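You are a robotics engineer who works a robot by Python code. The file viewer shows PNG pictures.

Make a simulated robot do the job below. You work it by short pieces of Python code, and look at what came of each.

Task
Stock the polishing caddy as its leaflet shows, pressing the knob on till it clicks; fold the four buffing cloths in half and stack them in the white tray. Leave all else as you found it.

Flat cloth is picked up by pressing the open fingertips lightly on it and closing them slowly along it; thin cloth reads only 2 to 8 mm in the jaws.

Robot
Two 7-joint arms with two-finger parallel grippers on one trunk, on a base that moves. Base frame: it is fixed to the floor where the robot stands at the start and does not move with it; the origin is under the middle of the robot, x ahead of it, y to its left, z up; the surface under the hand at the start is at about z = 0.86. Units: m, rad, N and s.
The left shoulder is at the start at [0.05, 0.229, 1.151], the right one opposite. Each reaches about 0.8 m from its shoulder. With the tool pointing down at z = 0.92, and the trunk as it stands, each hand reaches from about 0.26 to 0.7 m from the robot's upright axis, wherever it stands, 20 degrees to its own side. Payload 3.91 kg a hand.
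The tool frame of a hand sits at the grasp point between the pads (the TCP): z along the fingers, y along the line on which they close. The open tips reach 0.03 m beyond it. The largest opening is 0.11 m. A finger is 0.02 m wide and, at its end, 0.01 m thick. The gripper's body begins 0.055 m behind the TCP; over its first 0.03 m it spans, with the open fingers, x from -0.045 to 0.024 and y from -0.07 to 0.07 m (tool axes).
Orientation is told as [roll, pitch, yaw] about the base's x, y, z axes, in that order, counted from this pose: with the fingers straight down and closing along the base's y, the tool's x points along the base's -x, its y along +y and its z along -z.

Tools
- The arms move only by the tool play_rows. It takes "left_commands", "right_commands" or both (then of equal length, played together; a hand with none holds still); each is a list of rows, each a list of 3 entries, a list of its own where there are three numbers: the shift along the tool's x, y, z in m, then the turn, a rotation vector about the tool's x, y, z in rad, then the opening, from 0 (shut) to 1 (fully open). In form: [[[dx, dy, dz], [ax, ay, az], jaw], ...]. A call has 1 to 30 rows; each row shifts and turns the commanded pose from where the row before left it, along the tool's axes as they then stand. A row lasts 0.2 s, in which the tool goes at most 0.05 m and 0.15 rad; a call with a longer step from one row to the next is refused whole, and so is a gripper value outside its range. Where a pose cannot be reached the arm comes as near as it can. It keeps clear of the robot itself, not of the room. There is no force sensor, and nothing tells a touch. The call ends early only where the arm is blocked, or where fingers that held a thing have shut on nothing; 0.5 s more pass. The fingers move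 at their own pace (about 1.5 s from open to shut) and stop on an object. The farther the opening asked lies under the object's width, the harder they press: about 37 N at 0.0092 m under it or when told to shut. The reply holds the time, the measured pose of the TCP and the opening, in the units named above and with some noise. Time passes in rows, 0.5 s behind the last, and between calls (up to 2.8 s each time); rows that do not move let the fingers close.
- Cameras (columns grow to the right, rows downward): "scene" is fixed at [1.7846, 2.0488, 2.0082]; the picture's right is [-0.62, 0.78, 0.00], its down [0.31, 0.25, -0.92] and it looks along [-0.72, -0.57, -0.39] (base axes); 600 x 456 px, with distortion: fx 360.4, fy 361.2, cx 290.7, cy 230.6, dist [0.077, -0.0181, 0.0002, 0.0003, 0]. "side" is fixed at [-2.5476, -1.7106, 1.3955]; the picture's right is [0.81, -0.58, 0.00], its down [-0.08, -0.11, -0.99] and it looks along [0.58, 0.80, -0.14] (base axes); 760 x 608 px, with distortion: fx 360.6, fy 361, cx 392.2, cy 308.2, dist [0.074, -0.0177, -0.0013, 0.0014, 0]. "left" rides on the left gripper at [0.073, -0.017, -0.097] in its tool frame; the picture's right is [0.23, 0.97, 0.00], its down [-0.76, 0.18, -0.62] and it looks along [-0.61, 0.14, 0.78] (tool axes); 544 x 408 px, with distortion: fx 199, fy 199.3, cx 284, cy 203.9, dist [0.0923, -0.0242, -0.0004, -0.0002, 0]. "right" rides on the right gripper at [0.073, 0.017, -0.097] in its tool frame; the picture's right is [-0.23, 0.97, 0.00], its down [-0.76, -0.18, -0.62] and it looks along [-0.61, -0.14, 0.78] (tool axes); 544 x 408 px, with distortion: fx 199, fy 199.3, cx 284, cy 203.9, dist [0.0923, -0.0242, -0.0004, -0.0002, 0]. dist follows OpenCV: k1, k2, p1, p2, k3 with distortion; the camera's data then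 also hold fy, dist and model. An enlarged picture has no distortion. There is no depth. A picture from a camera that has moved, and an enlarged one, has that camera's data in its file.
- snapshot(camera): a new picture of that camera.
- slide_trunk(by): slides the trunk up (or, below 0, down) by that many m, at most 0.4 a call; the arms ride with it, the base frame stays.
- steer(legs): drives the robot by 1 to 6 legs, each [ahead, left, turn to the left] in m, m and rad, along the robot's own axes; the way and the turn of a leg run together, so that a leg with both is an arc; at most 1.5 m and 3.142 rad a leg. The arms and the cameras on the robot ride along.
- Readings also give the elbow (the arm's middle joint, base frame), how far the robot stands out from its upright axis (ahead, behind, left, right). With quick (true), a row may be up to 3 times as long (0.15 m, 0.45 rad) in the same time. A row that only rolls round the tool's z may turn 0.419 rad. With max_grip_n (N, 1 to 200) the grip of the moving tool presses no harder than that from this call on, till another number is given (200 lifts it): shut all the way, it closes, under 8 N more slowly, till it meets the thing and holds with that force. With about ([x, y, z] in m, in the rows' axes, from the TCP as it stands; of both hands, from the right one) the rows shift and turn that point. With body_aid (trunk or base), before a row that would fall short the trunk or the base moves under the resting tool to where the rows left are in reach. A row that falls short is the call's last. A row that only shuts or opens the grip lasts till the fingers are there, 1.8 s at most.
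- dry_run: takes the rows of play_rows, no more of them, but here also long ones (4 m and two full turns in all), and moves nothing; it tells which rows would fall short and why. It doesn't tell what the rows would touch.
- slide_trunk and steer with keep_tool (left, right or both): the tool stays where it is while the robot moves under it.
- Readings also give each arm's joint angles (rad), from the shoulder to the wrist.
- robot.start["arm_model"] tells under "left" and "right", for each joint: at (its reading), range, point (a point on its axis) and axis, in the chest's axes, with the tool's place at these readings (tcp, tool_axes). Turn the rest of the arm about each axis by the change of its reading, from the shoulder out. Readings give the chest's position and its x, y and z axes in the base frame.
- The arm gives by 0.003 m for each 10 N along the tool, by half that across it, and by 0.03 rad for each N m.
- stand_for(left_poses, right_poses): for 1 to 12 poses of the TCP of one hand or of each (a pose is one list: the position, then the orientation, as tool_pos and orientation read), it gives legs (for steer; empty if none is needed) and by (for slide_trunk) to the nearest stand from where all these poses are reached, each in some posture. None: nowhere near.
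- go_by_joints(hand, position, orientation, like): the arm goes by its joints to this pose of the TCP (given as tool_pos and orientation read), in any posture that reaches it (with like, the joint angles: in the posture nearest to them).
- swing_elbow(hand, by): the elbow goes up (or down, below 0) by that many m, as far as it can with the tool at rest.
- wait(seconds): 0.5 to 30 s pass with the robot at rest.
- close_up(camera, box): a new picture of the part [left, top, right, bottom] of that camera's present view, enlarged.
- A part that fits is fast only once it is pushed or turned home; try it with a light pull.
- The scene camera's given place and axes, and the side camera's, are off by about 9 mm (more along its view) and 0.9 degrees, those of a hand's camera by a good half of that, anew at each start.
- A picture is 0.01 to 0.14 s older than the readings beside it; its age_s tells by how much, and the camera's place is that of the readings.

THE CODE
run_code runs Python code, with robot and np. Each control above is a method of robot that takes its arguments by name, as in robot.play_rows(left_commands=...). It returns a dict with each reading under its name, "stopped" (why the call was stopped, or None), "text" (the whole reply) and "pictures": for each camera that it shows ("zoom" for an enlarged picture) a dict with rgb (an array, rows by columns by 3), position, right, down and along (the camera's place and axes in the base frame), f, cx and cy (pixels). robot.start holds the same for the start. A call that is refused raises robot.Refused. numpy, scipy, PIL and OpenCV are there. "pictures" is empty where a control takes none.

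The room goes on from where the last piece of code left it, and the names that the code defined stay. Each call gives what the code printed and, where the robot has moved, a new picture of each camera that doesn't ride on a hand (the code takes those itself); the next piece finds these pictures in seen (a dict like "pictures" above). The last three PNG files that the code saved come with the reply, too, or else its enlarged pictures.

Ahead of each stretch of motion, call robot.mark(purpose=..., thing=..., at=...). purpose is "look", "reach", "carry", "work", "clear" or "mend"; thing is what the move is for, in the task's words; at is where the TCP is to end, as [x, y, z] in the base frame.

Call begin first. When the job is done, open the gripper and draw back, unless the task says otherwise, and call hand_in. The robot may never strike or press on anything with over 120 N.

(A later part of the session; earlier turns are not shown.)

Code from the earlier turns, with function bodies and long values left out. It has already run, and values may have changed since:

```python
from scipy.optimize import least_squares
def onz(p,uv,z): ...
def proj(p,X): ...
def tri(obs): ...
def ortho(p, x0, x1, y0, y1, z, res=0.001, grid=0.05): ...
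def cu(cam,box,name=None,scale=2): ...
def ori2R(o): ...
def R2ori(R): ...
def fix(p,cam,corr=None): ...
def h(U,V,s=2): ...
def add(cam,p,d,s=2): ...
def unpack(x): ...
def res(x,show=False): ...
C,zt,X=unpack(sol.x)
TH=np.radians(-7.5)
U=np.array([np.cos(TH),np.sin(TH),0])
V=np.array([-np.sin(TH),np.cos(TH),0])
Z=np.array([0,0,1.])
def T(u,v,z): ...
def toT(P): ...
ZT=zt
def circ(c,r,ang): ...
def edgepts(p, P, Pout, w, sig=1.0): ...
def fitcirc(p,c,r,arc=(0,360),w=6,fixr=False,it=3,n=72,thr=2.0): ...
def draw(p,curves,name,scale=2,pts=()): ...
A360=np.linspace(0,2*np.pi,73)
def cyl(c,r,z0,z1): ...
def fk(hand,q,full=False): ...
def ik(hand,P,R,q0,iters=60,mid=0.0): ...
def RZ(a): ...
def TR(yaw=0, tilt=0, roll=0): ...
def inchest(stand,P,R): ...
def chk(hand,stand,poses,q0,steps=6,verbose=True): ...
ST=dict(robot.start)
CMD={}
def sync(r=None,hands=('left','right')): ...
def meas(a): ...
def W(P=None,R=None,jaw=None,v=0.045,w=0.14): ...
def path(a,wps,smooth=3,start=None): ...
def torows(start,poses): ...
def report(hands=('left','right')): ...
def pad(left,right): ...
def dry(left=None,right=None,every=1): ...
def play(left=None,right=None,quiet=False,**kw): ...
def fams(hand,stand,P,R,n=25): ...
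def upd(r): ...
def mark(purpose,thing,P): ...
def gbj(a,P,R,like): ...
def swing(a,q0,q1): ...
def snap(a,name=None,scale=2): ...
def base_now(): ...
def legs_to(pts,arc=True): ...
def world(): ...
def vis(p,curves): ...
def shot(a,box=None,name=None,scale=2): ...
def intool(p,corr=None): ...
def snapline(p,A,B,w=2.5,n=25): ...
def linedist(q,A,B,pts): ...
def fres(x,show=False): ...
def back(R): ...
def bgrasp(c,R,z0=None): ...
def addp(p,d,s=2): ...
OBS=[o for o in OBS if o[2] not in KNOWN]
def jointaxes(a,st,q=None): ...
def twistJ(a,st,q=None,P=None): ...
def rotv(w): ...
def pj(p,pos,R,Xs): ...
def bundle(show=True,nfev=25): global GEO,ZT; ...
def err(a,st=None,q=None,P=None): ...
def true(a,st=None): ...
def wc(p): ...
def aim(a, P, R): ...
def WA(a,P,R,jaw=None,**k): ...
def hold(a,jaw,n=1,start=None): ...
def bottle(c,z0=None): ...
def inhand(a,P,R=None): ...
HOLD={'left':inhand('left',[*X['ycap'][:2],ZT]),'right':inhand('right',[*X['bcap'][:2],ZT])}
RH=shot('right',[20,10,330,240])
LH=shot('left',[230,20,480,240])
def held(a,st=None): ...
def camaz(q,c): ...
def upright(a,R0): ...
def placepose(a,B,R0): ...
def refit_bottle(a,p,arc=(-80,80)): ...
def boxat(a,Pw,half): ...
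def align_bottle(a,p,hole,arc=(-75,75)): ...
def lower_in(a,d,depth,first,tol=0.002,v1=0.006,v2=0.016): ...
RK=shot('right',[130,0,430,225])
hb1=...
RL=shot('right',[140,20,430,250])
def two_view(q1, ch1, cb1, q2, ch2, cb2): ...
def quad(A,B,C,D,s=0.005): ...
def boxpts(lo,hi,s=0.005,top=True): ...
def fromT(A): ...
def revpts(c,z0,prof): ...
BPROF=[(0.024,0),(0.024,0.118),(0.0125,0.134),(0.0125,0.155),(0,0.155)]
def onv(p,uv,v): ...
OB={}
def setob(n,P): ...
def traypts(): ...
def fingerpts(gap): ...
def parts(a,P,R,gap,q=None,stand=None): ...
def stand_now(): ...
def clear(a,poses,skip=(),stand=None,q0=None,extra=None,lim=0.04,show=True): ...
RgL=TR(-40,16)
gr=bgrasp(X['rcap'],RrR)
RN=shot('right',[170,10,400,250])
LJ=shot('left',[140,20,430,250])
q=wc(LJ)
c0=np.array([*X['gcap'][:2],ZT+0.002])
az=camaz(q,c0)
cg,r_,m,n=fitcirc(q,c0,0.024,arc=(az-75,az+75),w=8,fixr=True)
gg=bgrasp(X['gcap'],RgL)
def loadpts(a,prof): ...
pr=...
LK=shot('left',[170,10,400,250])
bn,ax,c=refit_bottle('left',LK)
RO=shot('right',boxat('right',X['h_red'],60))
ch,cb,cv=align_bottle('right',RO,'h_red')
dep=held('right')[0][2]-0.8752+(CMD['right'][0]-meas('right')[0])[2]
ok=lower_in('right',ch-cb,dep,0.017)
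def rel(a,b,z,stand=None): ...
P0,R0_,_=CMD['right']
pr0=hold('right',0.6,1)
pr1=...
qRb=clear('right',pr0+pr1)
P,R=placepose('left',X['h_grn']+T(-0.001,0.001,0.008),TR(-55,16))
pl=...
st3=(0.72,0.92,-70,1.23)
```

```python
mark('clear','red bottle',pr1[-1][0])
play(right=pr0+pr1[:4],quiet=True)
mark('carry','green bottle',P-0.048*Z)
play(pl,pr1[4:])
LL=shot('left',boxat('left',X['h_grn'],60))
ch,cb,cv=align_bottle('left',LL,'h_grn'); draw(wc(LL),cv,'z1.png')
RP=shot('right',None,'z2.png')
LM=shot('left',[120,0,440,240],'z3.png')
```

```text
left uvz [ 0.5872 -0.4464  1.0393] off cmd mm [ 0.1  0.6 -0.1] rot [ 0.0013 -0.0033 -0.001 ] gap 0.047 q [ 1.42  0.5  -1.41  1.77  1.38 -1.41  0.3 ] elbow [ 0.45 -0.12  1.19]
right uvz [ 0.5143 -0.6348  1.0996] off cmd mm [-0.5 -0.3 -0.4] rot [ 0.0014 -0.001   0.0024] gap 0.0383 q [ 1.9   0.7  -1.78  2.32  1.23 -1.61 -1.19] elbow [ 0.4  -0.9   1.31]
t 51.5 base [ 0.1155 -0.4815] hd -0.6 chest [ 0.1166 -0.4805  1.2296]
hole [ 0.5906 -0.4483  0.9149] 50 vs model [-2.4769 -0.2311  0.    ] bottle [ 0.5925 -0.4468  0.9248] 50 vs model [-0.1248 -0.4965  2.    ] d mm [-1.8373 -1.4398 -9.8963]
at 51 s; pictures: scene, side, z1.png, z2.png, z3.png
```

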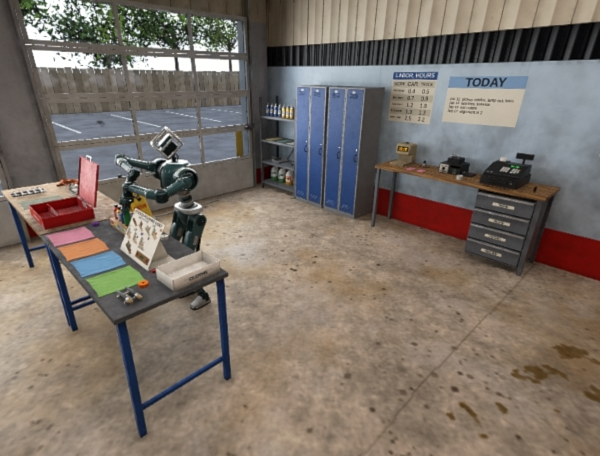

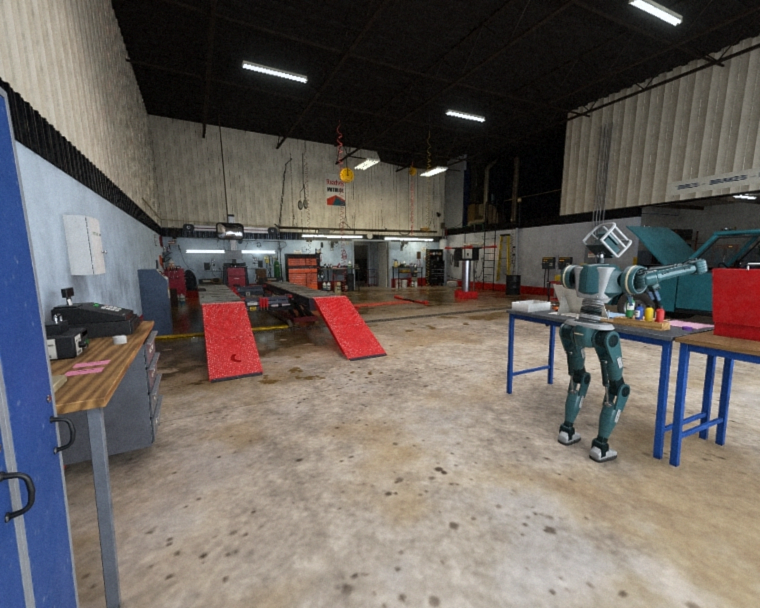

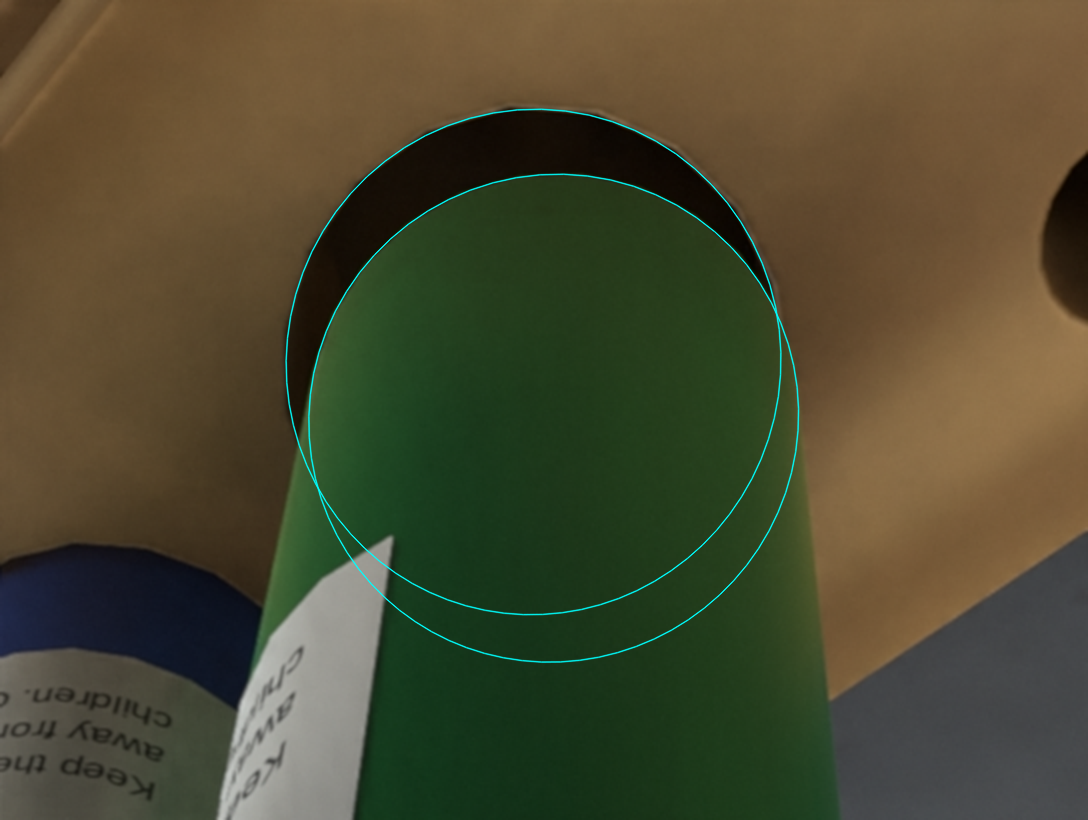

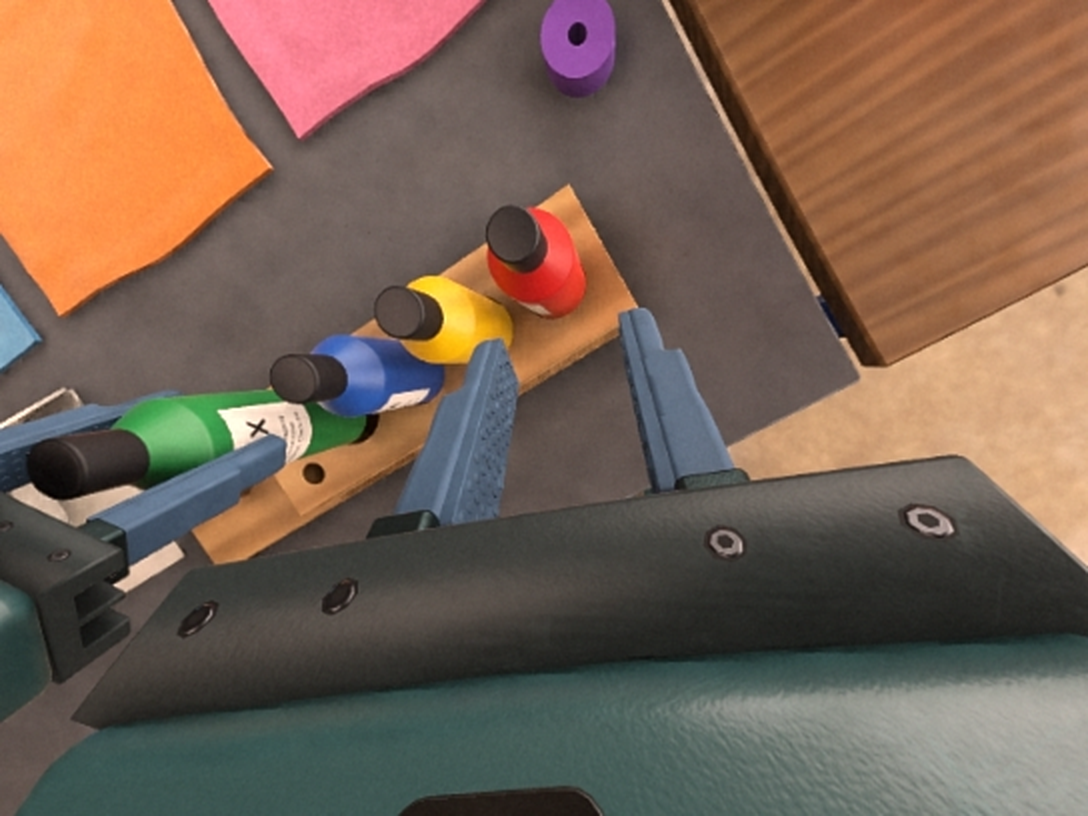

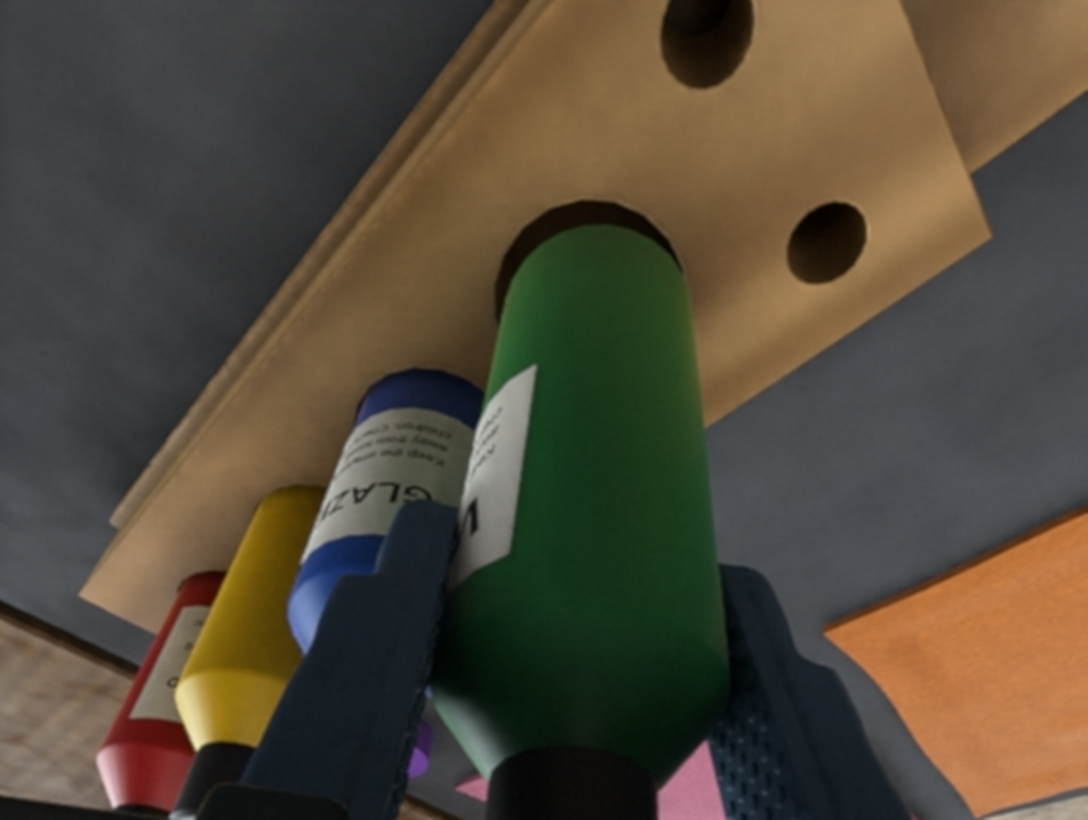

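```python
q=wc(LM)
hb2,r_,m,n=fitcirc(q,X['h_b2'],0.009,w=8); print('b2',toT(hb2),r_,toT(hb2-X['h_b2'])*1000)
c,r_,m,n=fitcirc(q,X['h_b1'],0.009,w=8,arc=(camaz(q,X['h_b1'])+90,camaz(q,X['h_b1'])+270),fixr=True); print('b1',toT(c),toT(c-X['h_b1'])*1000)
dep=held('left')[0][2]-0.8752+(CMD['left'][0]-meas('left')[0])[2]
mark('carry','green bottle',CMD['left'][0]-dep*Z)
ok=lower_in('left',ch-cb,dep,0.017); print(ok,toT(held('left')[0]))
X['h_grn'][:2]=ch[:2]+T(0.0008,0.0003,0)[:2]; X['h_b1'][:2]=hb1[:2]; X['h_b2'][:2]=hb2[:2]+T(0.0008,0.0003,0)[:2]
setob('green',revpts(X['h_grn'],0.875,BPROF))
P0,R0_,_=CMD['left']
pl0=hold('left',0.6,1)
pl1=path('left',[W(P0+0.025*Z+0.012*back(R0_),jaw=0.6,v=0.03),W(P0+0.08*Z+0.035*back(R0_),jaw=0.6),W(rel(0.41,0.13,1.10),TR(-115,0),0.35),W(rel(0.40,0.15,1.10),TR(-190,-32),0.35)],start=pl0[-1])
qLb=clear('left',pl0+pl1); dry(pl0+pl1)
LN=shot('left',[120,0,440,240],'z3.png')
```

```text
b2 [ 0.6165 -0.3954  0.9149] 0.009035741185866237 [-1.3313  2.6335  0.    ]
b1 [ 0.5645 -0.3955  0.9149] [-1.1909  1.5737  0.    ]
left uvz [ 0.5852 -0.4477  1.0222] off cmd mm [-0.   0.4 -0.2] rot [ 0.0013 -0.0033 -0.001 ] gap 0.047 q [ 1.39  0.5  -1.43  1.77  1.35 -1.38  0.31] elbow [ 0.45 -0.12  1.18]
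t 52.7 base [ 0.1155 -0.4815] hd -0.6 chest [ 0.1165 -0.4805  1.2296]
left uvz [ 0.5848 -0.4478  0.9916] off cmd mm [-0.5  0.3 -0.1] rot [-0.0003 -0.0044  0.001 ] gap 0.047 q [ 1.34  0.5  -1.46  1.76  1.3  -1.34  0.3 ] elbow [ 0.45 -0.12  1.17]
t 53.7 base [ 0.1155 -0.4815] hd -0.6 chest [ 0.1165 -0.4805  1.2296]
True [ 0.5902 -0.4478  0.875 ]
left ik err 0.0000 margin 0.12 q [ 1.85  0.91 -1.73  2.39  1.18 -1.36 -1.76] | fingers-green 4mm@0, body-green 11mm@0, fingers-blue 15mm@0, body-blue 34mm@0
DRY 25 every row is in reach
at 54 s; pictures: scene, side, z3.png
```

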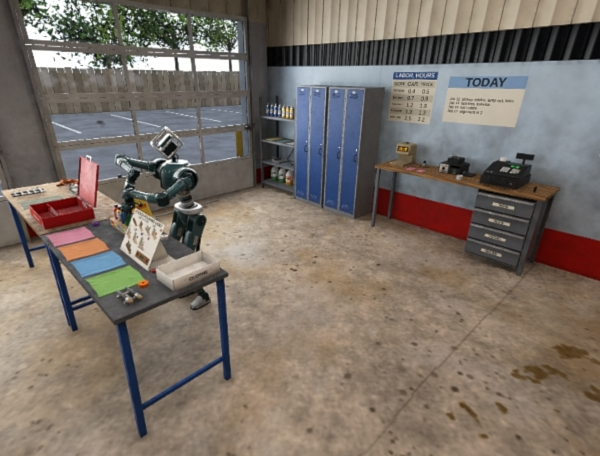

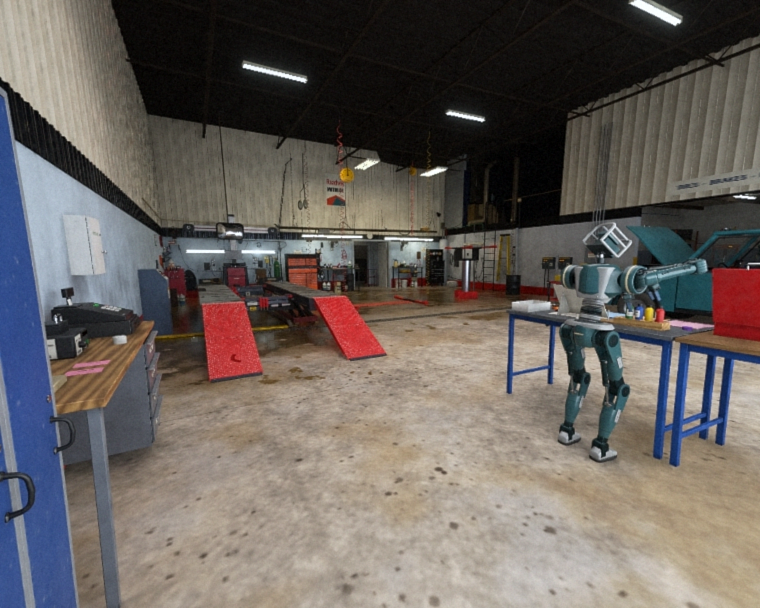

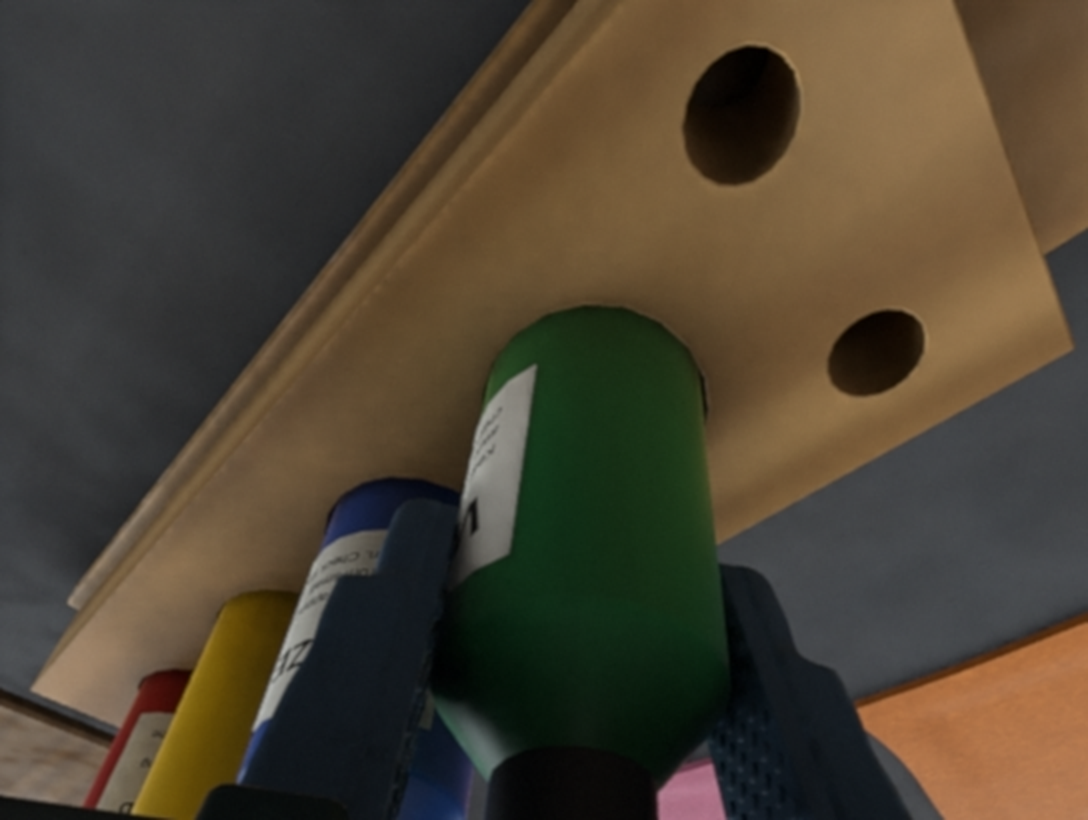

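```python
im=dict(wc(LN)); im['rgb']=(255*(np.asarray(LN['rgb'])/255.)**0.45).astype(np.uint8)
draw(im,[circ([*(X['h_b1'][:2]+T(-0.0005,0.0005,0)[:2]),z],0.009,A360) for z in (0.915,0.875,0.885)],'z1.png')
mark('clear','green bottle',pl1[-1][0])
play(pl0+pl1)
def walk_check(pts,extra={}):
    s0=stand_now(); p,hd=base_now(); legs=legs_to(pts); stands=[]
    for a_,l_,dh in legs:
        for s in np.linspace(0,1,16)[1:]:
            t=dh*s; Vm=np.eye(2)*s if abs(dh)<1e-4 else np.array([[np.sin(t),-(1-np.cos(t))],[1-np.cos(t),np.sin(t)]])/dh
            pp=p+RZ(hd)[:2,:2]@Vm@np.array([a_,l_]); uv=toT([*pp,0]); stands.append((uv[0],uv[1],np.degrees(hd+t-TH),s0[3]))
        p,hd=pp,hd+dh
    S=np.array(stands); legsT=np.array([[0.435,0.56],[1.055,0.565],[0.43,-0.78],[1.055,-0.78]])
    du=np.maximum(np.maximum(0.403-S[:,0],S[:,0]-1.085),0); dv=np.maximum(S[:,1]-0.592,0)
    print('legs',np.round(legs,3).tolist(),'axis-table %.2f'%np.hypot(du,dv).min(),'axis-leg %.2f'%min(np.linalg.norm(S[:,:2]-l,axis=1).min() for l in legsT))
    for a in ('left','right'):
        Pc,Rc=inchest(s0,*CMD[a][:2]); best={}
        for i,s in enumerate(stands):
            Rb=RZ(TH+np.radians(s[2])); P=T(s[0],s[1],s[3])+Rb@Pc; R=Rb@Rc
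            pp=parts(a,P,R,ST[a+'_finger_gap'],ST[a+'_joint angles'],s)
            if a in extra: pp['load']=(P+extra[a]@R.T,0)
            for k,(pts_,r) in pp.items():
                for n,t in OB.items():
                    d=t.query(pts_,distance_upper_bound=0.2)[0].min()-r
                    if d<best.get((k,n),(0.09,))[0]: best[(k,n)]=(d,i)
        print(a,', '.join('%s-%s %.0fmm@%d'%(k[0],k[1],v[0]*1000,v[1]) for k,v in sorted(best.items(),key=lambda x:x[1][0])))
    return legs
lg=walk_check([(0.06,0.55,0),(0.42,0.95,-55),(0.74,0.94,-72)])
```

```text
left uvz [ 0.5171 -0.3347  1.099 ] off cmd mm [-1.   0.1 -1. ] rot [0.0018 0.0002 0.0029] gap 0.038 q [ 1.6   0.91 -1.47  2.4   1.13 -1.5  -1.82] elbow [ 0.38 -0.02  1.24]
t 59.1 base [ 0.1155 -0.4815] hd -0.6 chest [ 0.1163 -0.4803  1.2298]
legs [[-0.062, 1.03, 0.011], [0.14, 0.542, -0.96], [0.152, 0.283, -0.297]] axis-table 0.29 axis-leg 0.34
left fingers-leaflet 86mm@1
right fingers-yellow 66mm@0, fingers-blue 67mm@0, fingers-green 68mm@1, fingers-red 82mm@0
at 59 s; pictures: scene, side, z1.png
```

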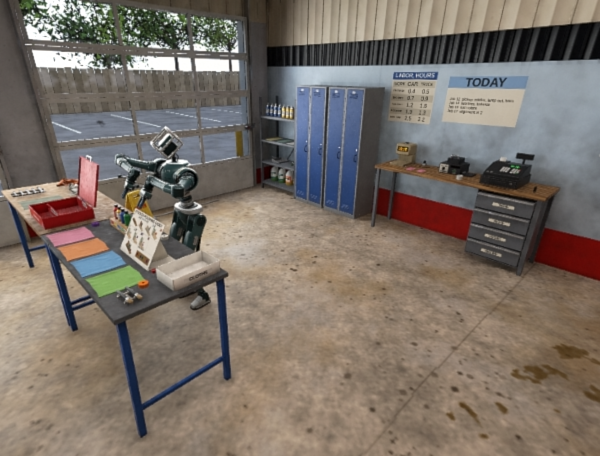

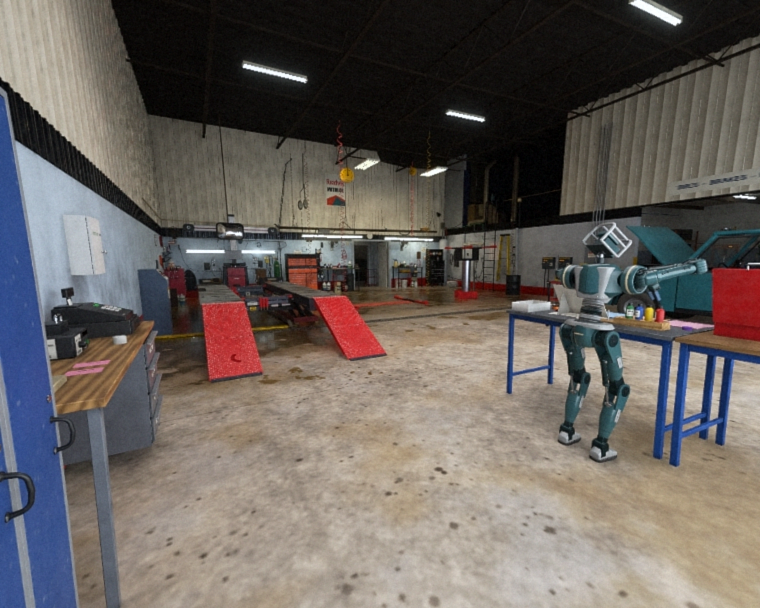

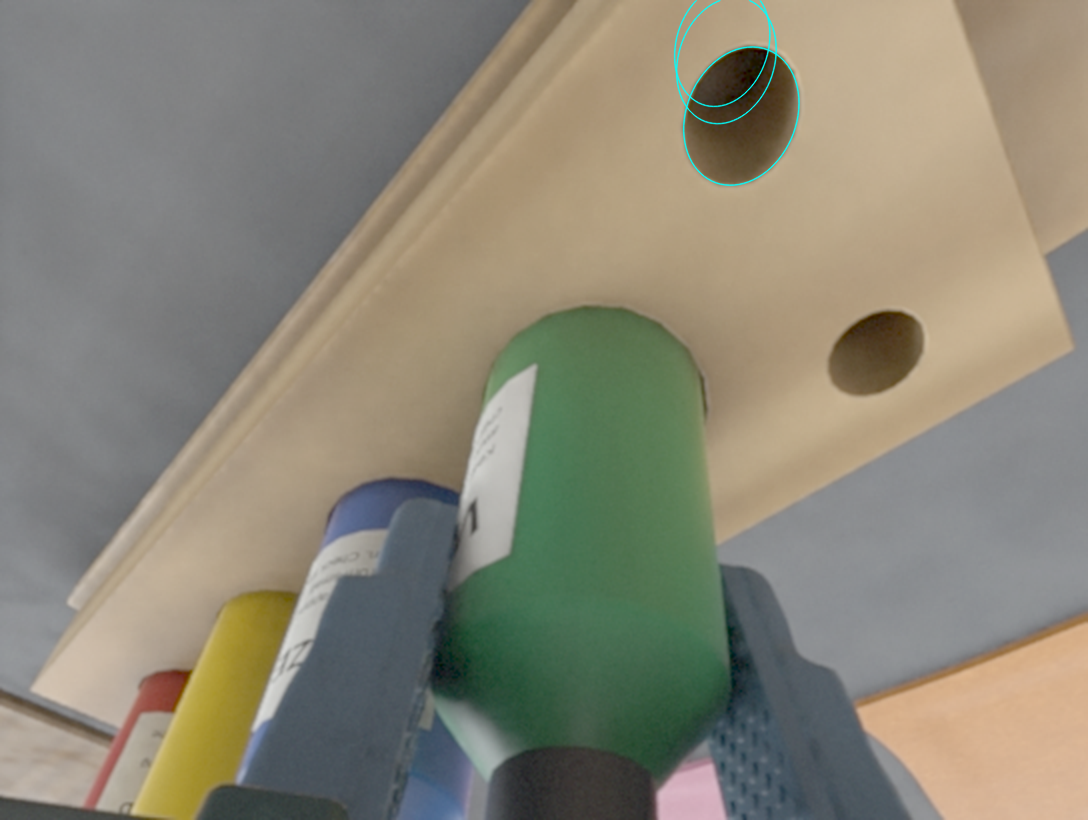

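```python
LO=shot('left',[100,10,440,265],'z1.png')
mark('reach','brushes',T(0.98,0.46,0.91))
r=upd(robot.steer(legs=lg)); report()
LP=shot('left',None,'z2.png'); RQ=shot('right',None,'z3.png')
```

```text
left uvz [1.0117 0.6074 1.0997] off cmd mm [0. 0. 0.] rot [0. 0. 0.] gap 0.038 q [ 1.6   0.92 -1.47  2.39  1.13 -1.5  -1.82] elbow [1.27 0.84 1.24]
right uvz [0.7254 0.5168 1.0997] off cmd mm [0. 0. 0.] rot [0. 0. 0.] gap 0.0383 q [ 1.9   0.7  -1.78  2.32  1.23 -1.61 -1.19] elbow [0.44 0.54 1.31]
t 76.2 base [0.7501 0.9445] hd -72.8 chest [0.7487 0.944  1.23  ]
at 76 s; pictures: scene, side, z1.png, z2.png, z3.png
```

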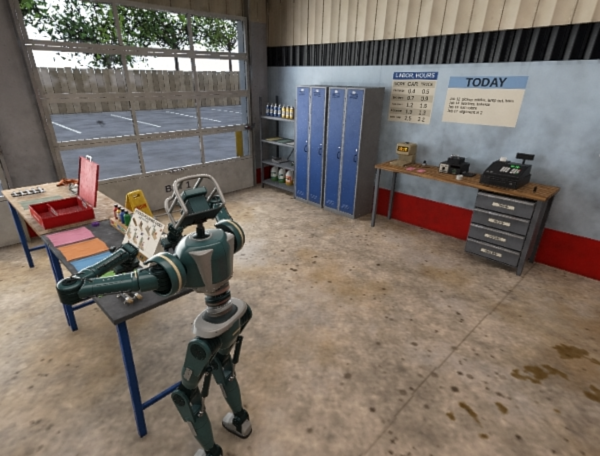

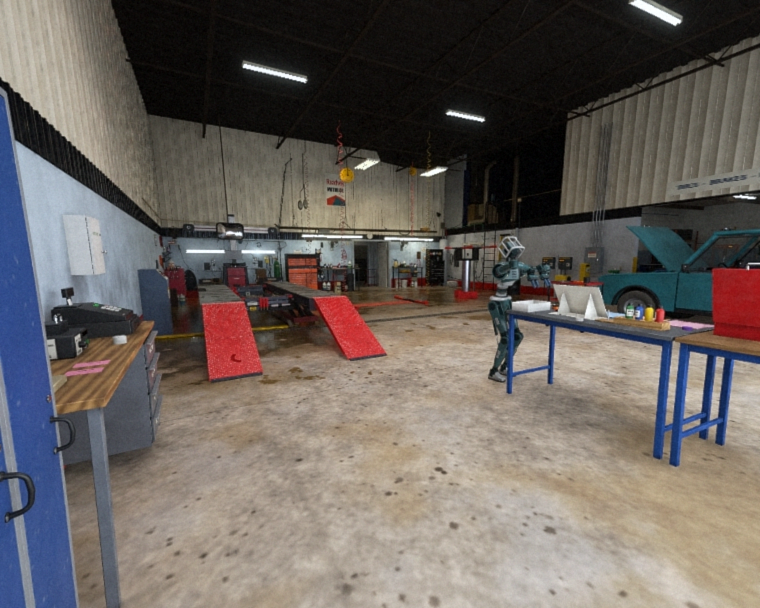

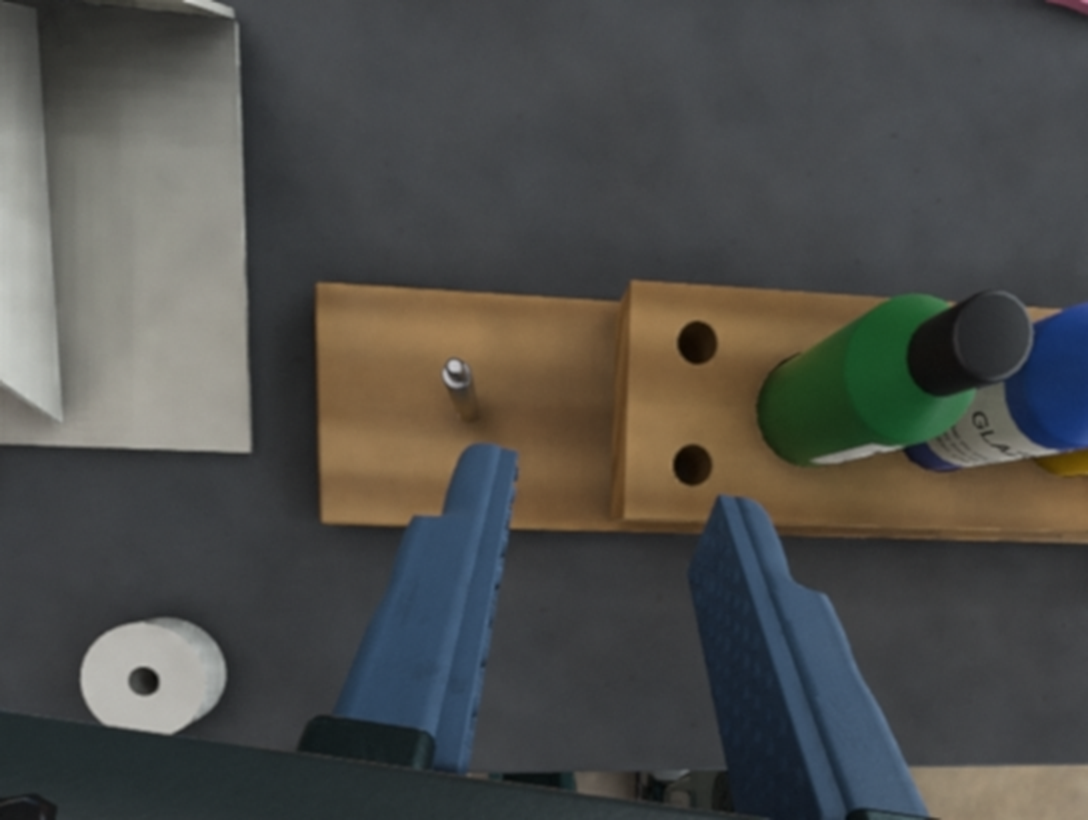

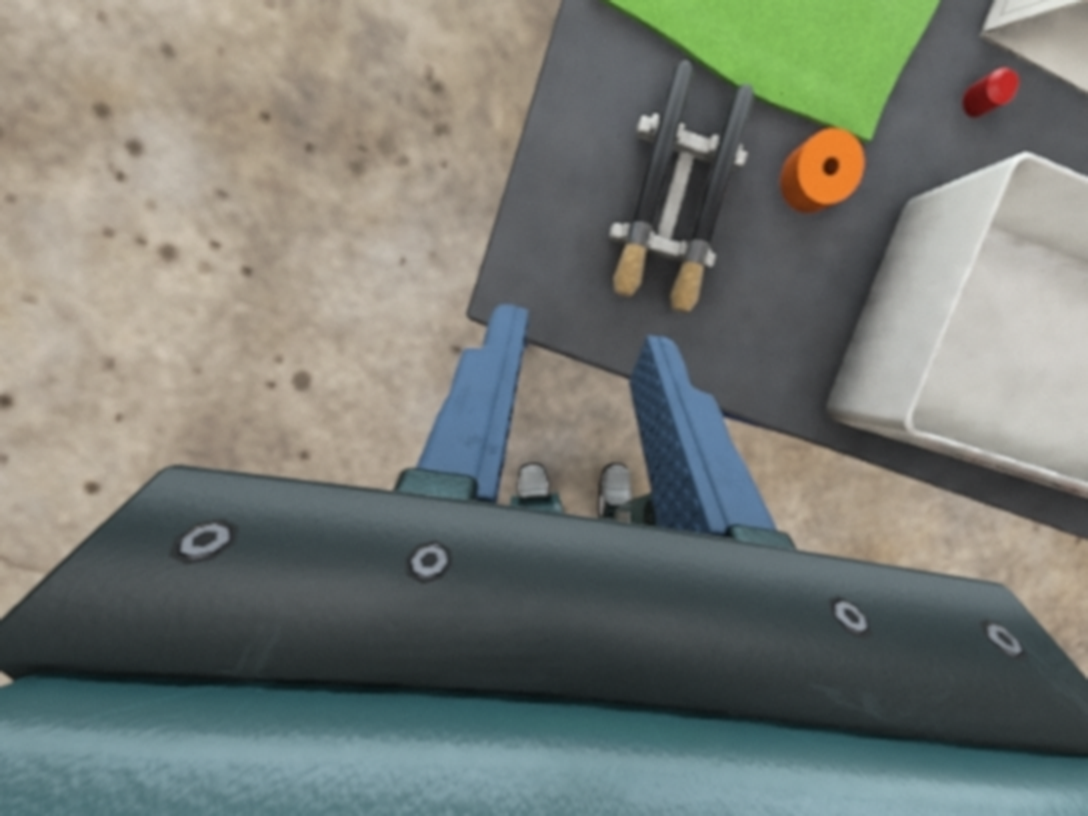

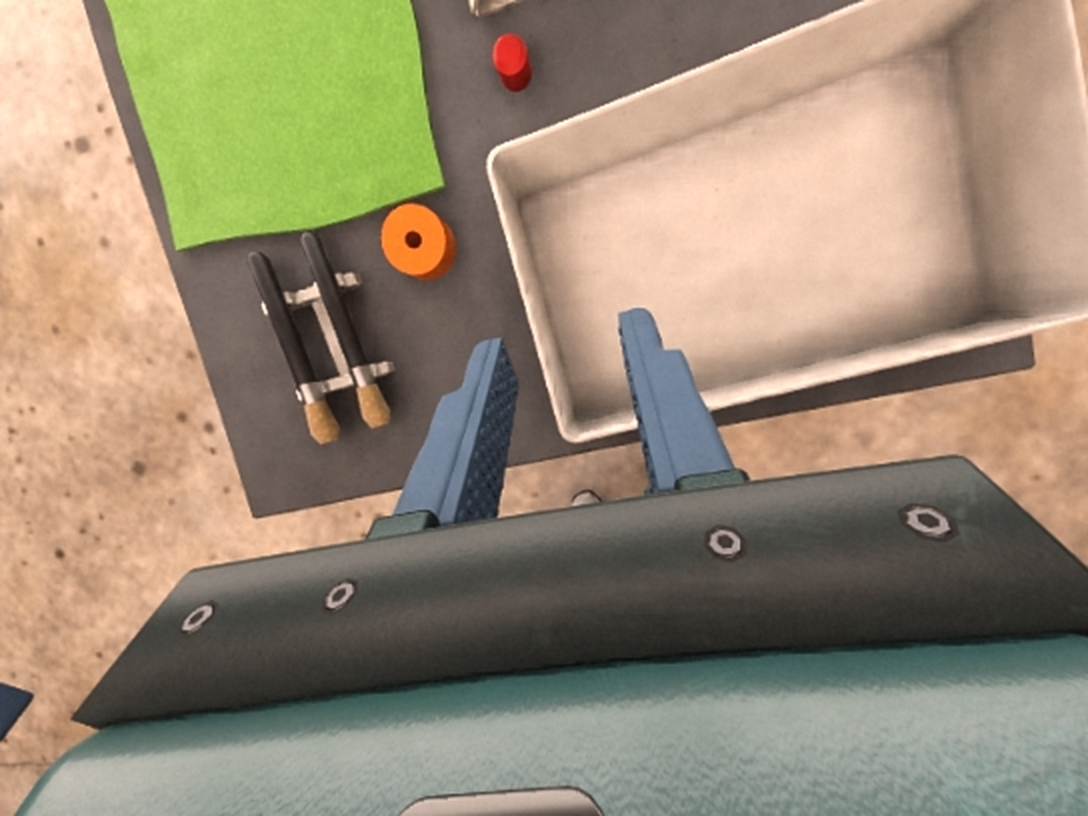

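```python
LQ=shot('left',[280,20,460,165],'z1.png'); RR=shot('right',[80,90,260,265],'z2.png'); RS=shot('right',[220,0,544,240],'z3.png')
```

```text
at 76 s; pictures: z1.png, z2.png, z3.png
```

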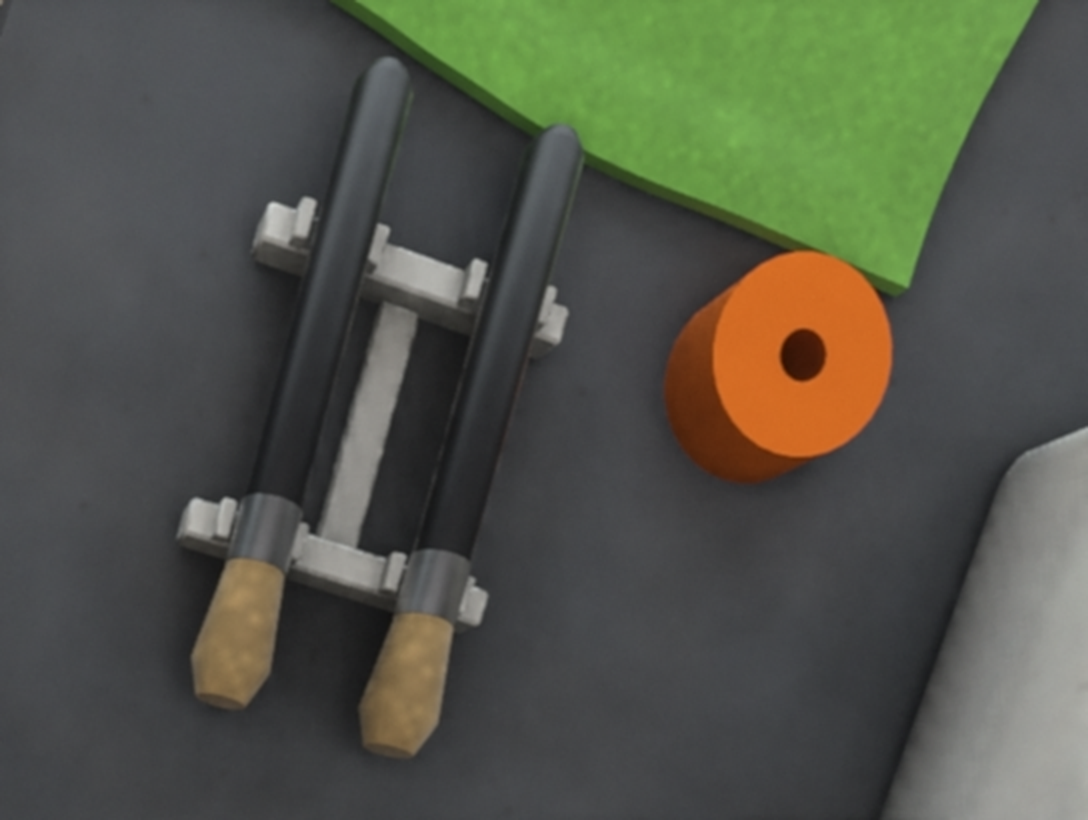

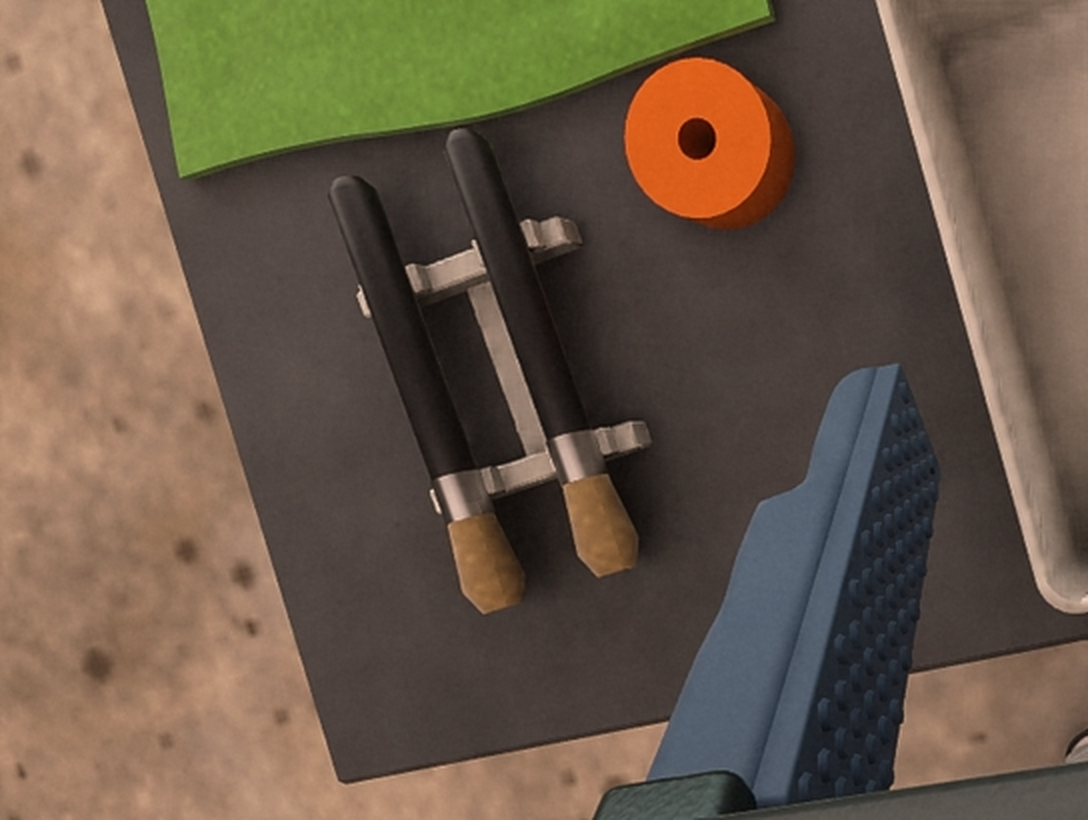

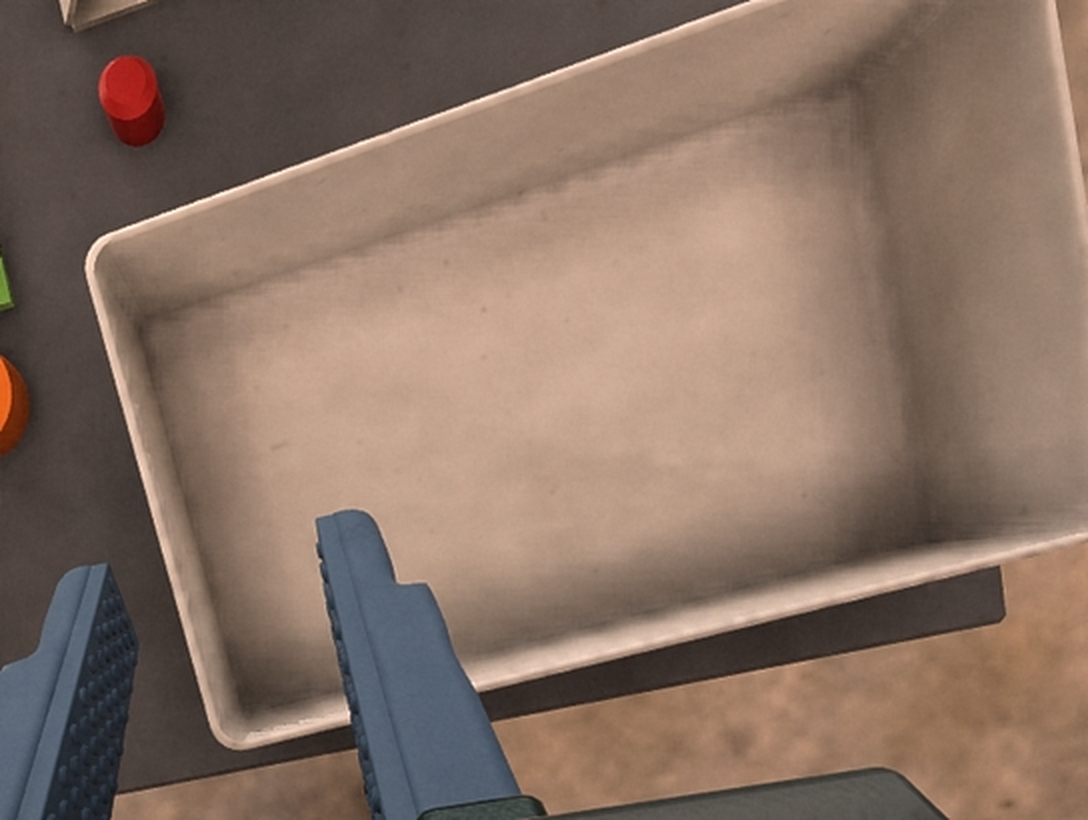

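```python
addp(LO,dict(sp_top=(455,370),h_b2=(697,342),h_b1=(692,465),white=(143,681),pl_lf=(318,283),pl_ln=(322,523),lfb_r=(251,452),blk_lf=(631,280),blk_ln=(623,519)))
addp(LM,dict(h_b2=(827,242),blk_lf=(992,237),blk_rn=(79,595),or_rn=(822,635),pink_rn=(454,788)))
addp(LN,dict(h_b1=(741,115),h_b2=(876,352),blk_lf=(1074,347),blk_rn=(31,691)))
addp(LH,dict(pl_lf=(690,402),lfb_r=(676,163),or_ln=(832,602),or_lf=(960,783)))
addp(LJ,dict(or_ln=(981,291),or_lf=(989,676),or_rn=(391,501),or_rf=(596,746),pink_rn=(29,641),pink_lf=(552,757)))
addp(RH,dict(blk_rf=(48,320),pink_ln=(513,688),or_rn=(578,707)))
addp(RK,dict(h_b1=(900,626),blk_ln=(1022,628),pink_ln=(178,738),or_rn=(264,763)))
addp(RL,dict(h_b1=(720,712),h_b2=(651,749),blk_rf=(136,567),blk_lf=(655,777)))
for p,ks in ((RH,('h_red','h_yel')),(RK,('h_yel',))):
    q=wc(p)
    for k in ks: OBS.append(('right',p,k,tuple(proj(q,fitcirc(q,X[k],0.025,w=10)[0])[0])))
addp(RP,dict(purple=(577,33),blk_rf=(570,184),h_b1=(313,473),pink_ln=(299,138),or_rn=(272,168),or_ln=(60,316),tab_rn=(860,379)))
addp(LQ,dict(orange=(803,355),gr_ln=(910,285))); addp(LP,dict(knob=(1004,82),tab_lf=(468,317)))
addp(RR,dict(orange=(697,138),gr_ln=(773,15),gr_lf=(180,177),tab_lf=(342,781))); addp(RS,dict(knob=(128,79),tab_ln=(1004,621)))
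bundle()
for n in ('knob','orange','white','purple','h_b1','h_b2','h_grn','sp_top','sp_base','tab_lf','tab_ln'): print(n,toT(X[n]))
def silh(q,A,B,r):
    A=np.array(A);B=np.array(B); d=(B-A)/np.linalg.norm(B-A); w=q['position']-A; w=w-d*(w@d); D=np.linalg.norm(w); e1=w/D; e2=np.cross(d,e1)
    c=r/D; s=np.sqrt(1-c*c); return [r*(c*e1+sg*s*e2) for sg in (1,-1)]
def fitcyl(pics,A,B,r,span=(0.1,0.9),w=6,it=3,fixr=False,prior=None,n=20):
    A=np.array(A,float);B=np.array(B,float); d=(B-A)/np.linalg.norm(B-A); e1=np.cross(d,Z if abs(d[2])<0.8 else U); e1/=np.linalg.norm(e1); e2=np.cross(d,e1)
    def AB(x): return A+x[0]*e1+x[1]*e2,B+x[2]*e1+x[3]*e2,(r if fixr else x[4])
    x=np.array([0,0,0,0,r]); s=np.linspace(*span,n)[:,None]
    for i in range(it):
        a,b,rr=AB(x); data=[]
        for q in pics:
            for k,o in enumerate(silh(q,a,b,rr)):
                Pn=a+(b-a)*s+o; e,st=edgepts(q,Pn,Pn+o*0.2,max(2.5,w/(i+1))); data.append((q,k,e[st>1.0]))
        def f(x):
            a,b,rr=AB(x); out=[linedist(q,a+silh(q,a,b,rr)[k],b+silh(q,a,b,rr)[k],e) for q,k,e in data if len(e)]
            return np.concatenate(out+[x[:4]/(prior or 0.02),[(x[4]-r)/0.002]])
        so=least_squares(f,x,loss='cauchy',f_scale=0.5,x_scale=0.001); x=so.x
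    return (*AB(x),float(np.median(np.abs(so.fun))))
lq,rr_=wc(LQ),wc(RR); BR={}
for k,(l1,l2,r1,r2) in dict(far=((384,75),(276,497),(351,190),(454,474)),near=((558,140),(445,553),(465,141),(568,434))).items():
    A,eA=tri([(lq,h(*l1)),(rr_,h(*r1))]);B,eB=tri([(lq,h(*l2)),(rr_,h(*r2))]); A[2]=B[2]=0.888
    a,b,r_,m=fitcyl([lq,rr_],A,B,0.008,span=(0.08,0.95),w=10,it=4); BR[k]=(a,b); print(k,toT(a),toT(b),r_,m)
for q,nm in ((lq,'z1.png'),(rr_,'z2.png')):
    draw(q,[np.array([a+o,b+o]) for a,b in BR.values() for o in silh(q,a,b,0.008)],nm)
```

```text
side 0.0 h_b2 [-1.9 -0.3]
left 13.5 gr_rn [-2.  -0.1]
side 13.5 h_b1 [-1.6  0.1]
side 13.5 h_b2 [-1.7  0.2]
left 51.5 or_rn [ 0.4 -1.7]
left 76.2 knob [2.5 0.4]
tip side ('right', 13.5) -1 [-0.4 -2.9]
tip scene ('left', 15.3) 1 [-1.1 -1.8]
corner left 0.0 -1 -1 [-0.5  1.7]
corner right 0.0 1 -1 [ 0.2 -1.8]
cost 90.24010261857337 ZT 0.8600239770027928 GEO [ 0.0097  0.0009  0.0291  0.0198 -0.0535]
{'scene': array([-0.0092,  0.0079, -0.0044, -0.0084,  0.0005,  0.0038]), 'side': array([-0.004 ,  0.0067,  0.0087, -0.0038, -0.0042,  0.0047]), 'left': array([ 0.0001, -0.0033,  0.0019, -0.0039, -0.0001,  0.011 ]), 'right': array([0.0046, 0.0033, 0.001 , 0.0003, 0.0001, 0.0061])}
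{'left': array([-0.0031, -0.0037, -0.0014, -0.0062, -0.0133, -0.0012, -0.0037]), 'right': array([ 0.0076, -0.0024, -0.0099, -0.0032,  0.0012,  0.0035, -0.0004])}
('left', 0.0) err [ 0.0026 -0.008   0.0015  0.0033 -0.0008 -0.0008] own [ 0.0004  0.0006 -0.0002 -0.0002 -0.0004  0.0002]
('left', 13.5) err [ 0.008  -0.0062  0.0018  0.0027  0.0017 -0.0021] own [-0.0002 -0.0002  0.     -0.0003  0.0005 -0.0003]
('left', 15.3) err [ 0.01   -0.0066 -0.0004  0.0021  0.0013 -0.0029] own [-0.0001 -0.0008 -0.0006 -0.0003 -0.0001 -0.0003]
('left', 25.4) err [ 0.0069 -0.0076  0.0007  0.0032  0.0013 -0.0014] own [ 0.0002  0.0001  0.0001  0.      0.0003 -0.0001]
('left', 41.6) err [ 0.0112 -0.0046  0.0014  0.0022  0.0014 -0.0028] own [-0.0001  0.0009  0.0009  0.0001 -0.0001 -0.0002]
('left', 51.5) err [ 0.0062 -0.0091  0.0007  0.0032 -0.0001 -0.002 ] own [ 0.0005  0.0003  0.0004  0.0005 -0.0002 -0.0001]
('left', 53.7) err [ 0.0067 -0.0101 -0.0012  0.0031  0.     -0.0017] own [ 0.0006 -0.0004 -0.0004  0.0005 -0.0002  0.0002]
('left', 59.1) err [ 0.0029 -0.0099  0.0011  0.0035 -0.0004  0.0003] own [-0.0002 -0.0006  0.0002  0.0003 -0.0001  0.0004]
('left', 76.2) err [-0.0076 -0.0055  0.0001  0.0004 -0.0028 -0.0001] own [ 0.0003  0.0004 -0.0009 -0.0003  0.0003  0.0001]
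('right', 0.0) err [-0.001   0.0002 -0.0107  0.0004 -0.0036  0.0008] own [ 0.0003 -0.0003 -0.0007  0.0004 -0.0003 -0.0001]
('right', 13.5) err [-0.0029 -0.0007 -0.0026  0.001  -0.     -0.    ] own [ 0.0001 -0.0012 -0.0005  0.0002 -0.0001  0.0003]
('right', 15.3) err [-0.0072 -0.0035 -0.0006  0.0014 -0.0011 -0.0011] own [-0.0001 -0.      0.0007  0.     -0.0002 -0.    ]
('right', 25.4) err [-0.0048 -0.0004 -0.0015  0.001  -0.0008 -0.0011] own [ 0.0002  0.0001 -0.0002 -0.     -0.0001 -0.0003]
('right', 29.3) err [-0.0059 -0.0038 -0.0006  0.0009 -0.0012  0.0004] own [-0.0001 -0.0011 -0.0002 -0.0003 -0.0002  0.0007]
('right', 34.3) err [-0.0005  0.0012 -0.0015  0.0011 -0.0001 -0.0003] own [-0.     -0.0002 -0.0005  0.0004 -0.      0.0001]
('right', 51.5) err [-0.0044  0.0014 -0.0016  0.0001 -0.0004 -0.0008] own [ 0.      0.0009 -0.0001 -0.0007  0.0004 -0.0005]
('right', 76.2) err [-0.      0.0046 -0.0005 -0.0009 -0.0005 -0.0003] own [ 0.0009  0.0003  0.0009 -0.0004  0.0005 -0.    ]
knob [0.7378 0.2707 0.882 ]
orange [0.849  0.3764 0.8825]
white [ 0.4612 -0.1495  0.8825]
purple [ 0.7328 -0.7458  0.8824]
h_b1 [ 0.5646 -0.3975  0.9138]
h_b2 [ 0.6169 -0.3976  0.9136]
h_grn [ 0.5922 -0.449   0.9139]
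sp_top [ 0.5895 -0.2971  0.9591]
sp_base [ 0.59   -0.2971  0.8736]
tab_lf [1.086  0.5809 0.8597]
tab_ln [0.4122 0.5853 0.8584]
far [0.9833 0.3576 0.8838] [0.9747 0.4679 0.8845] 0.007554008224914461 0.27320339977320074
near [0.9358 0.3533 0.8847] [0.9268 0.4642 0.885 ] 0.005900787742809103 0.1747129105323202
at 76 s; pictures: z1.png, z2.png
```

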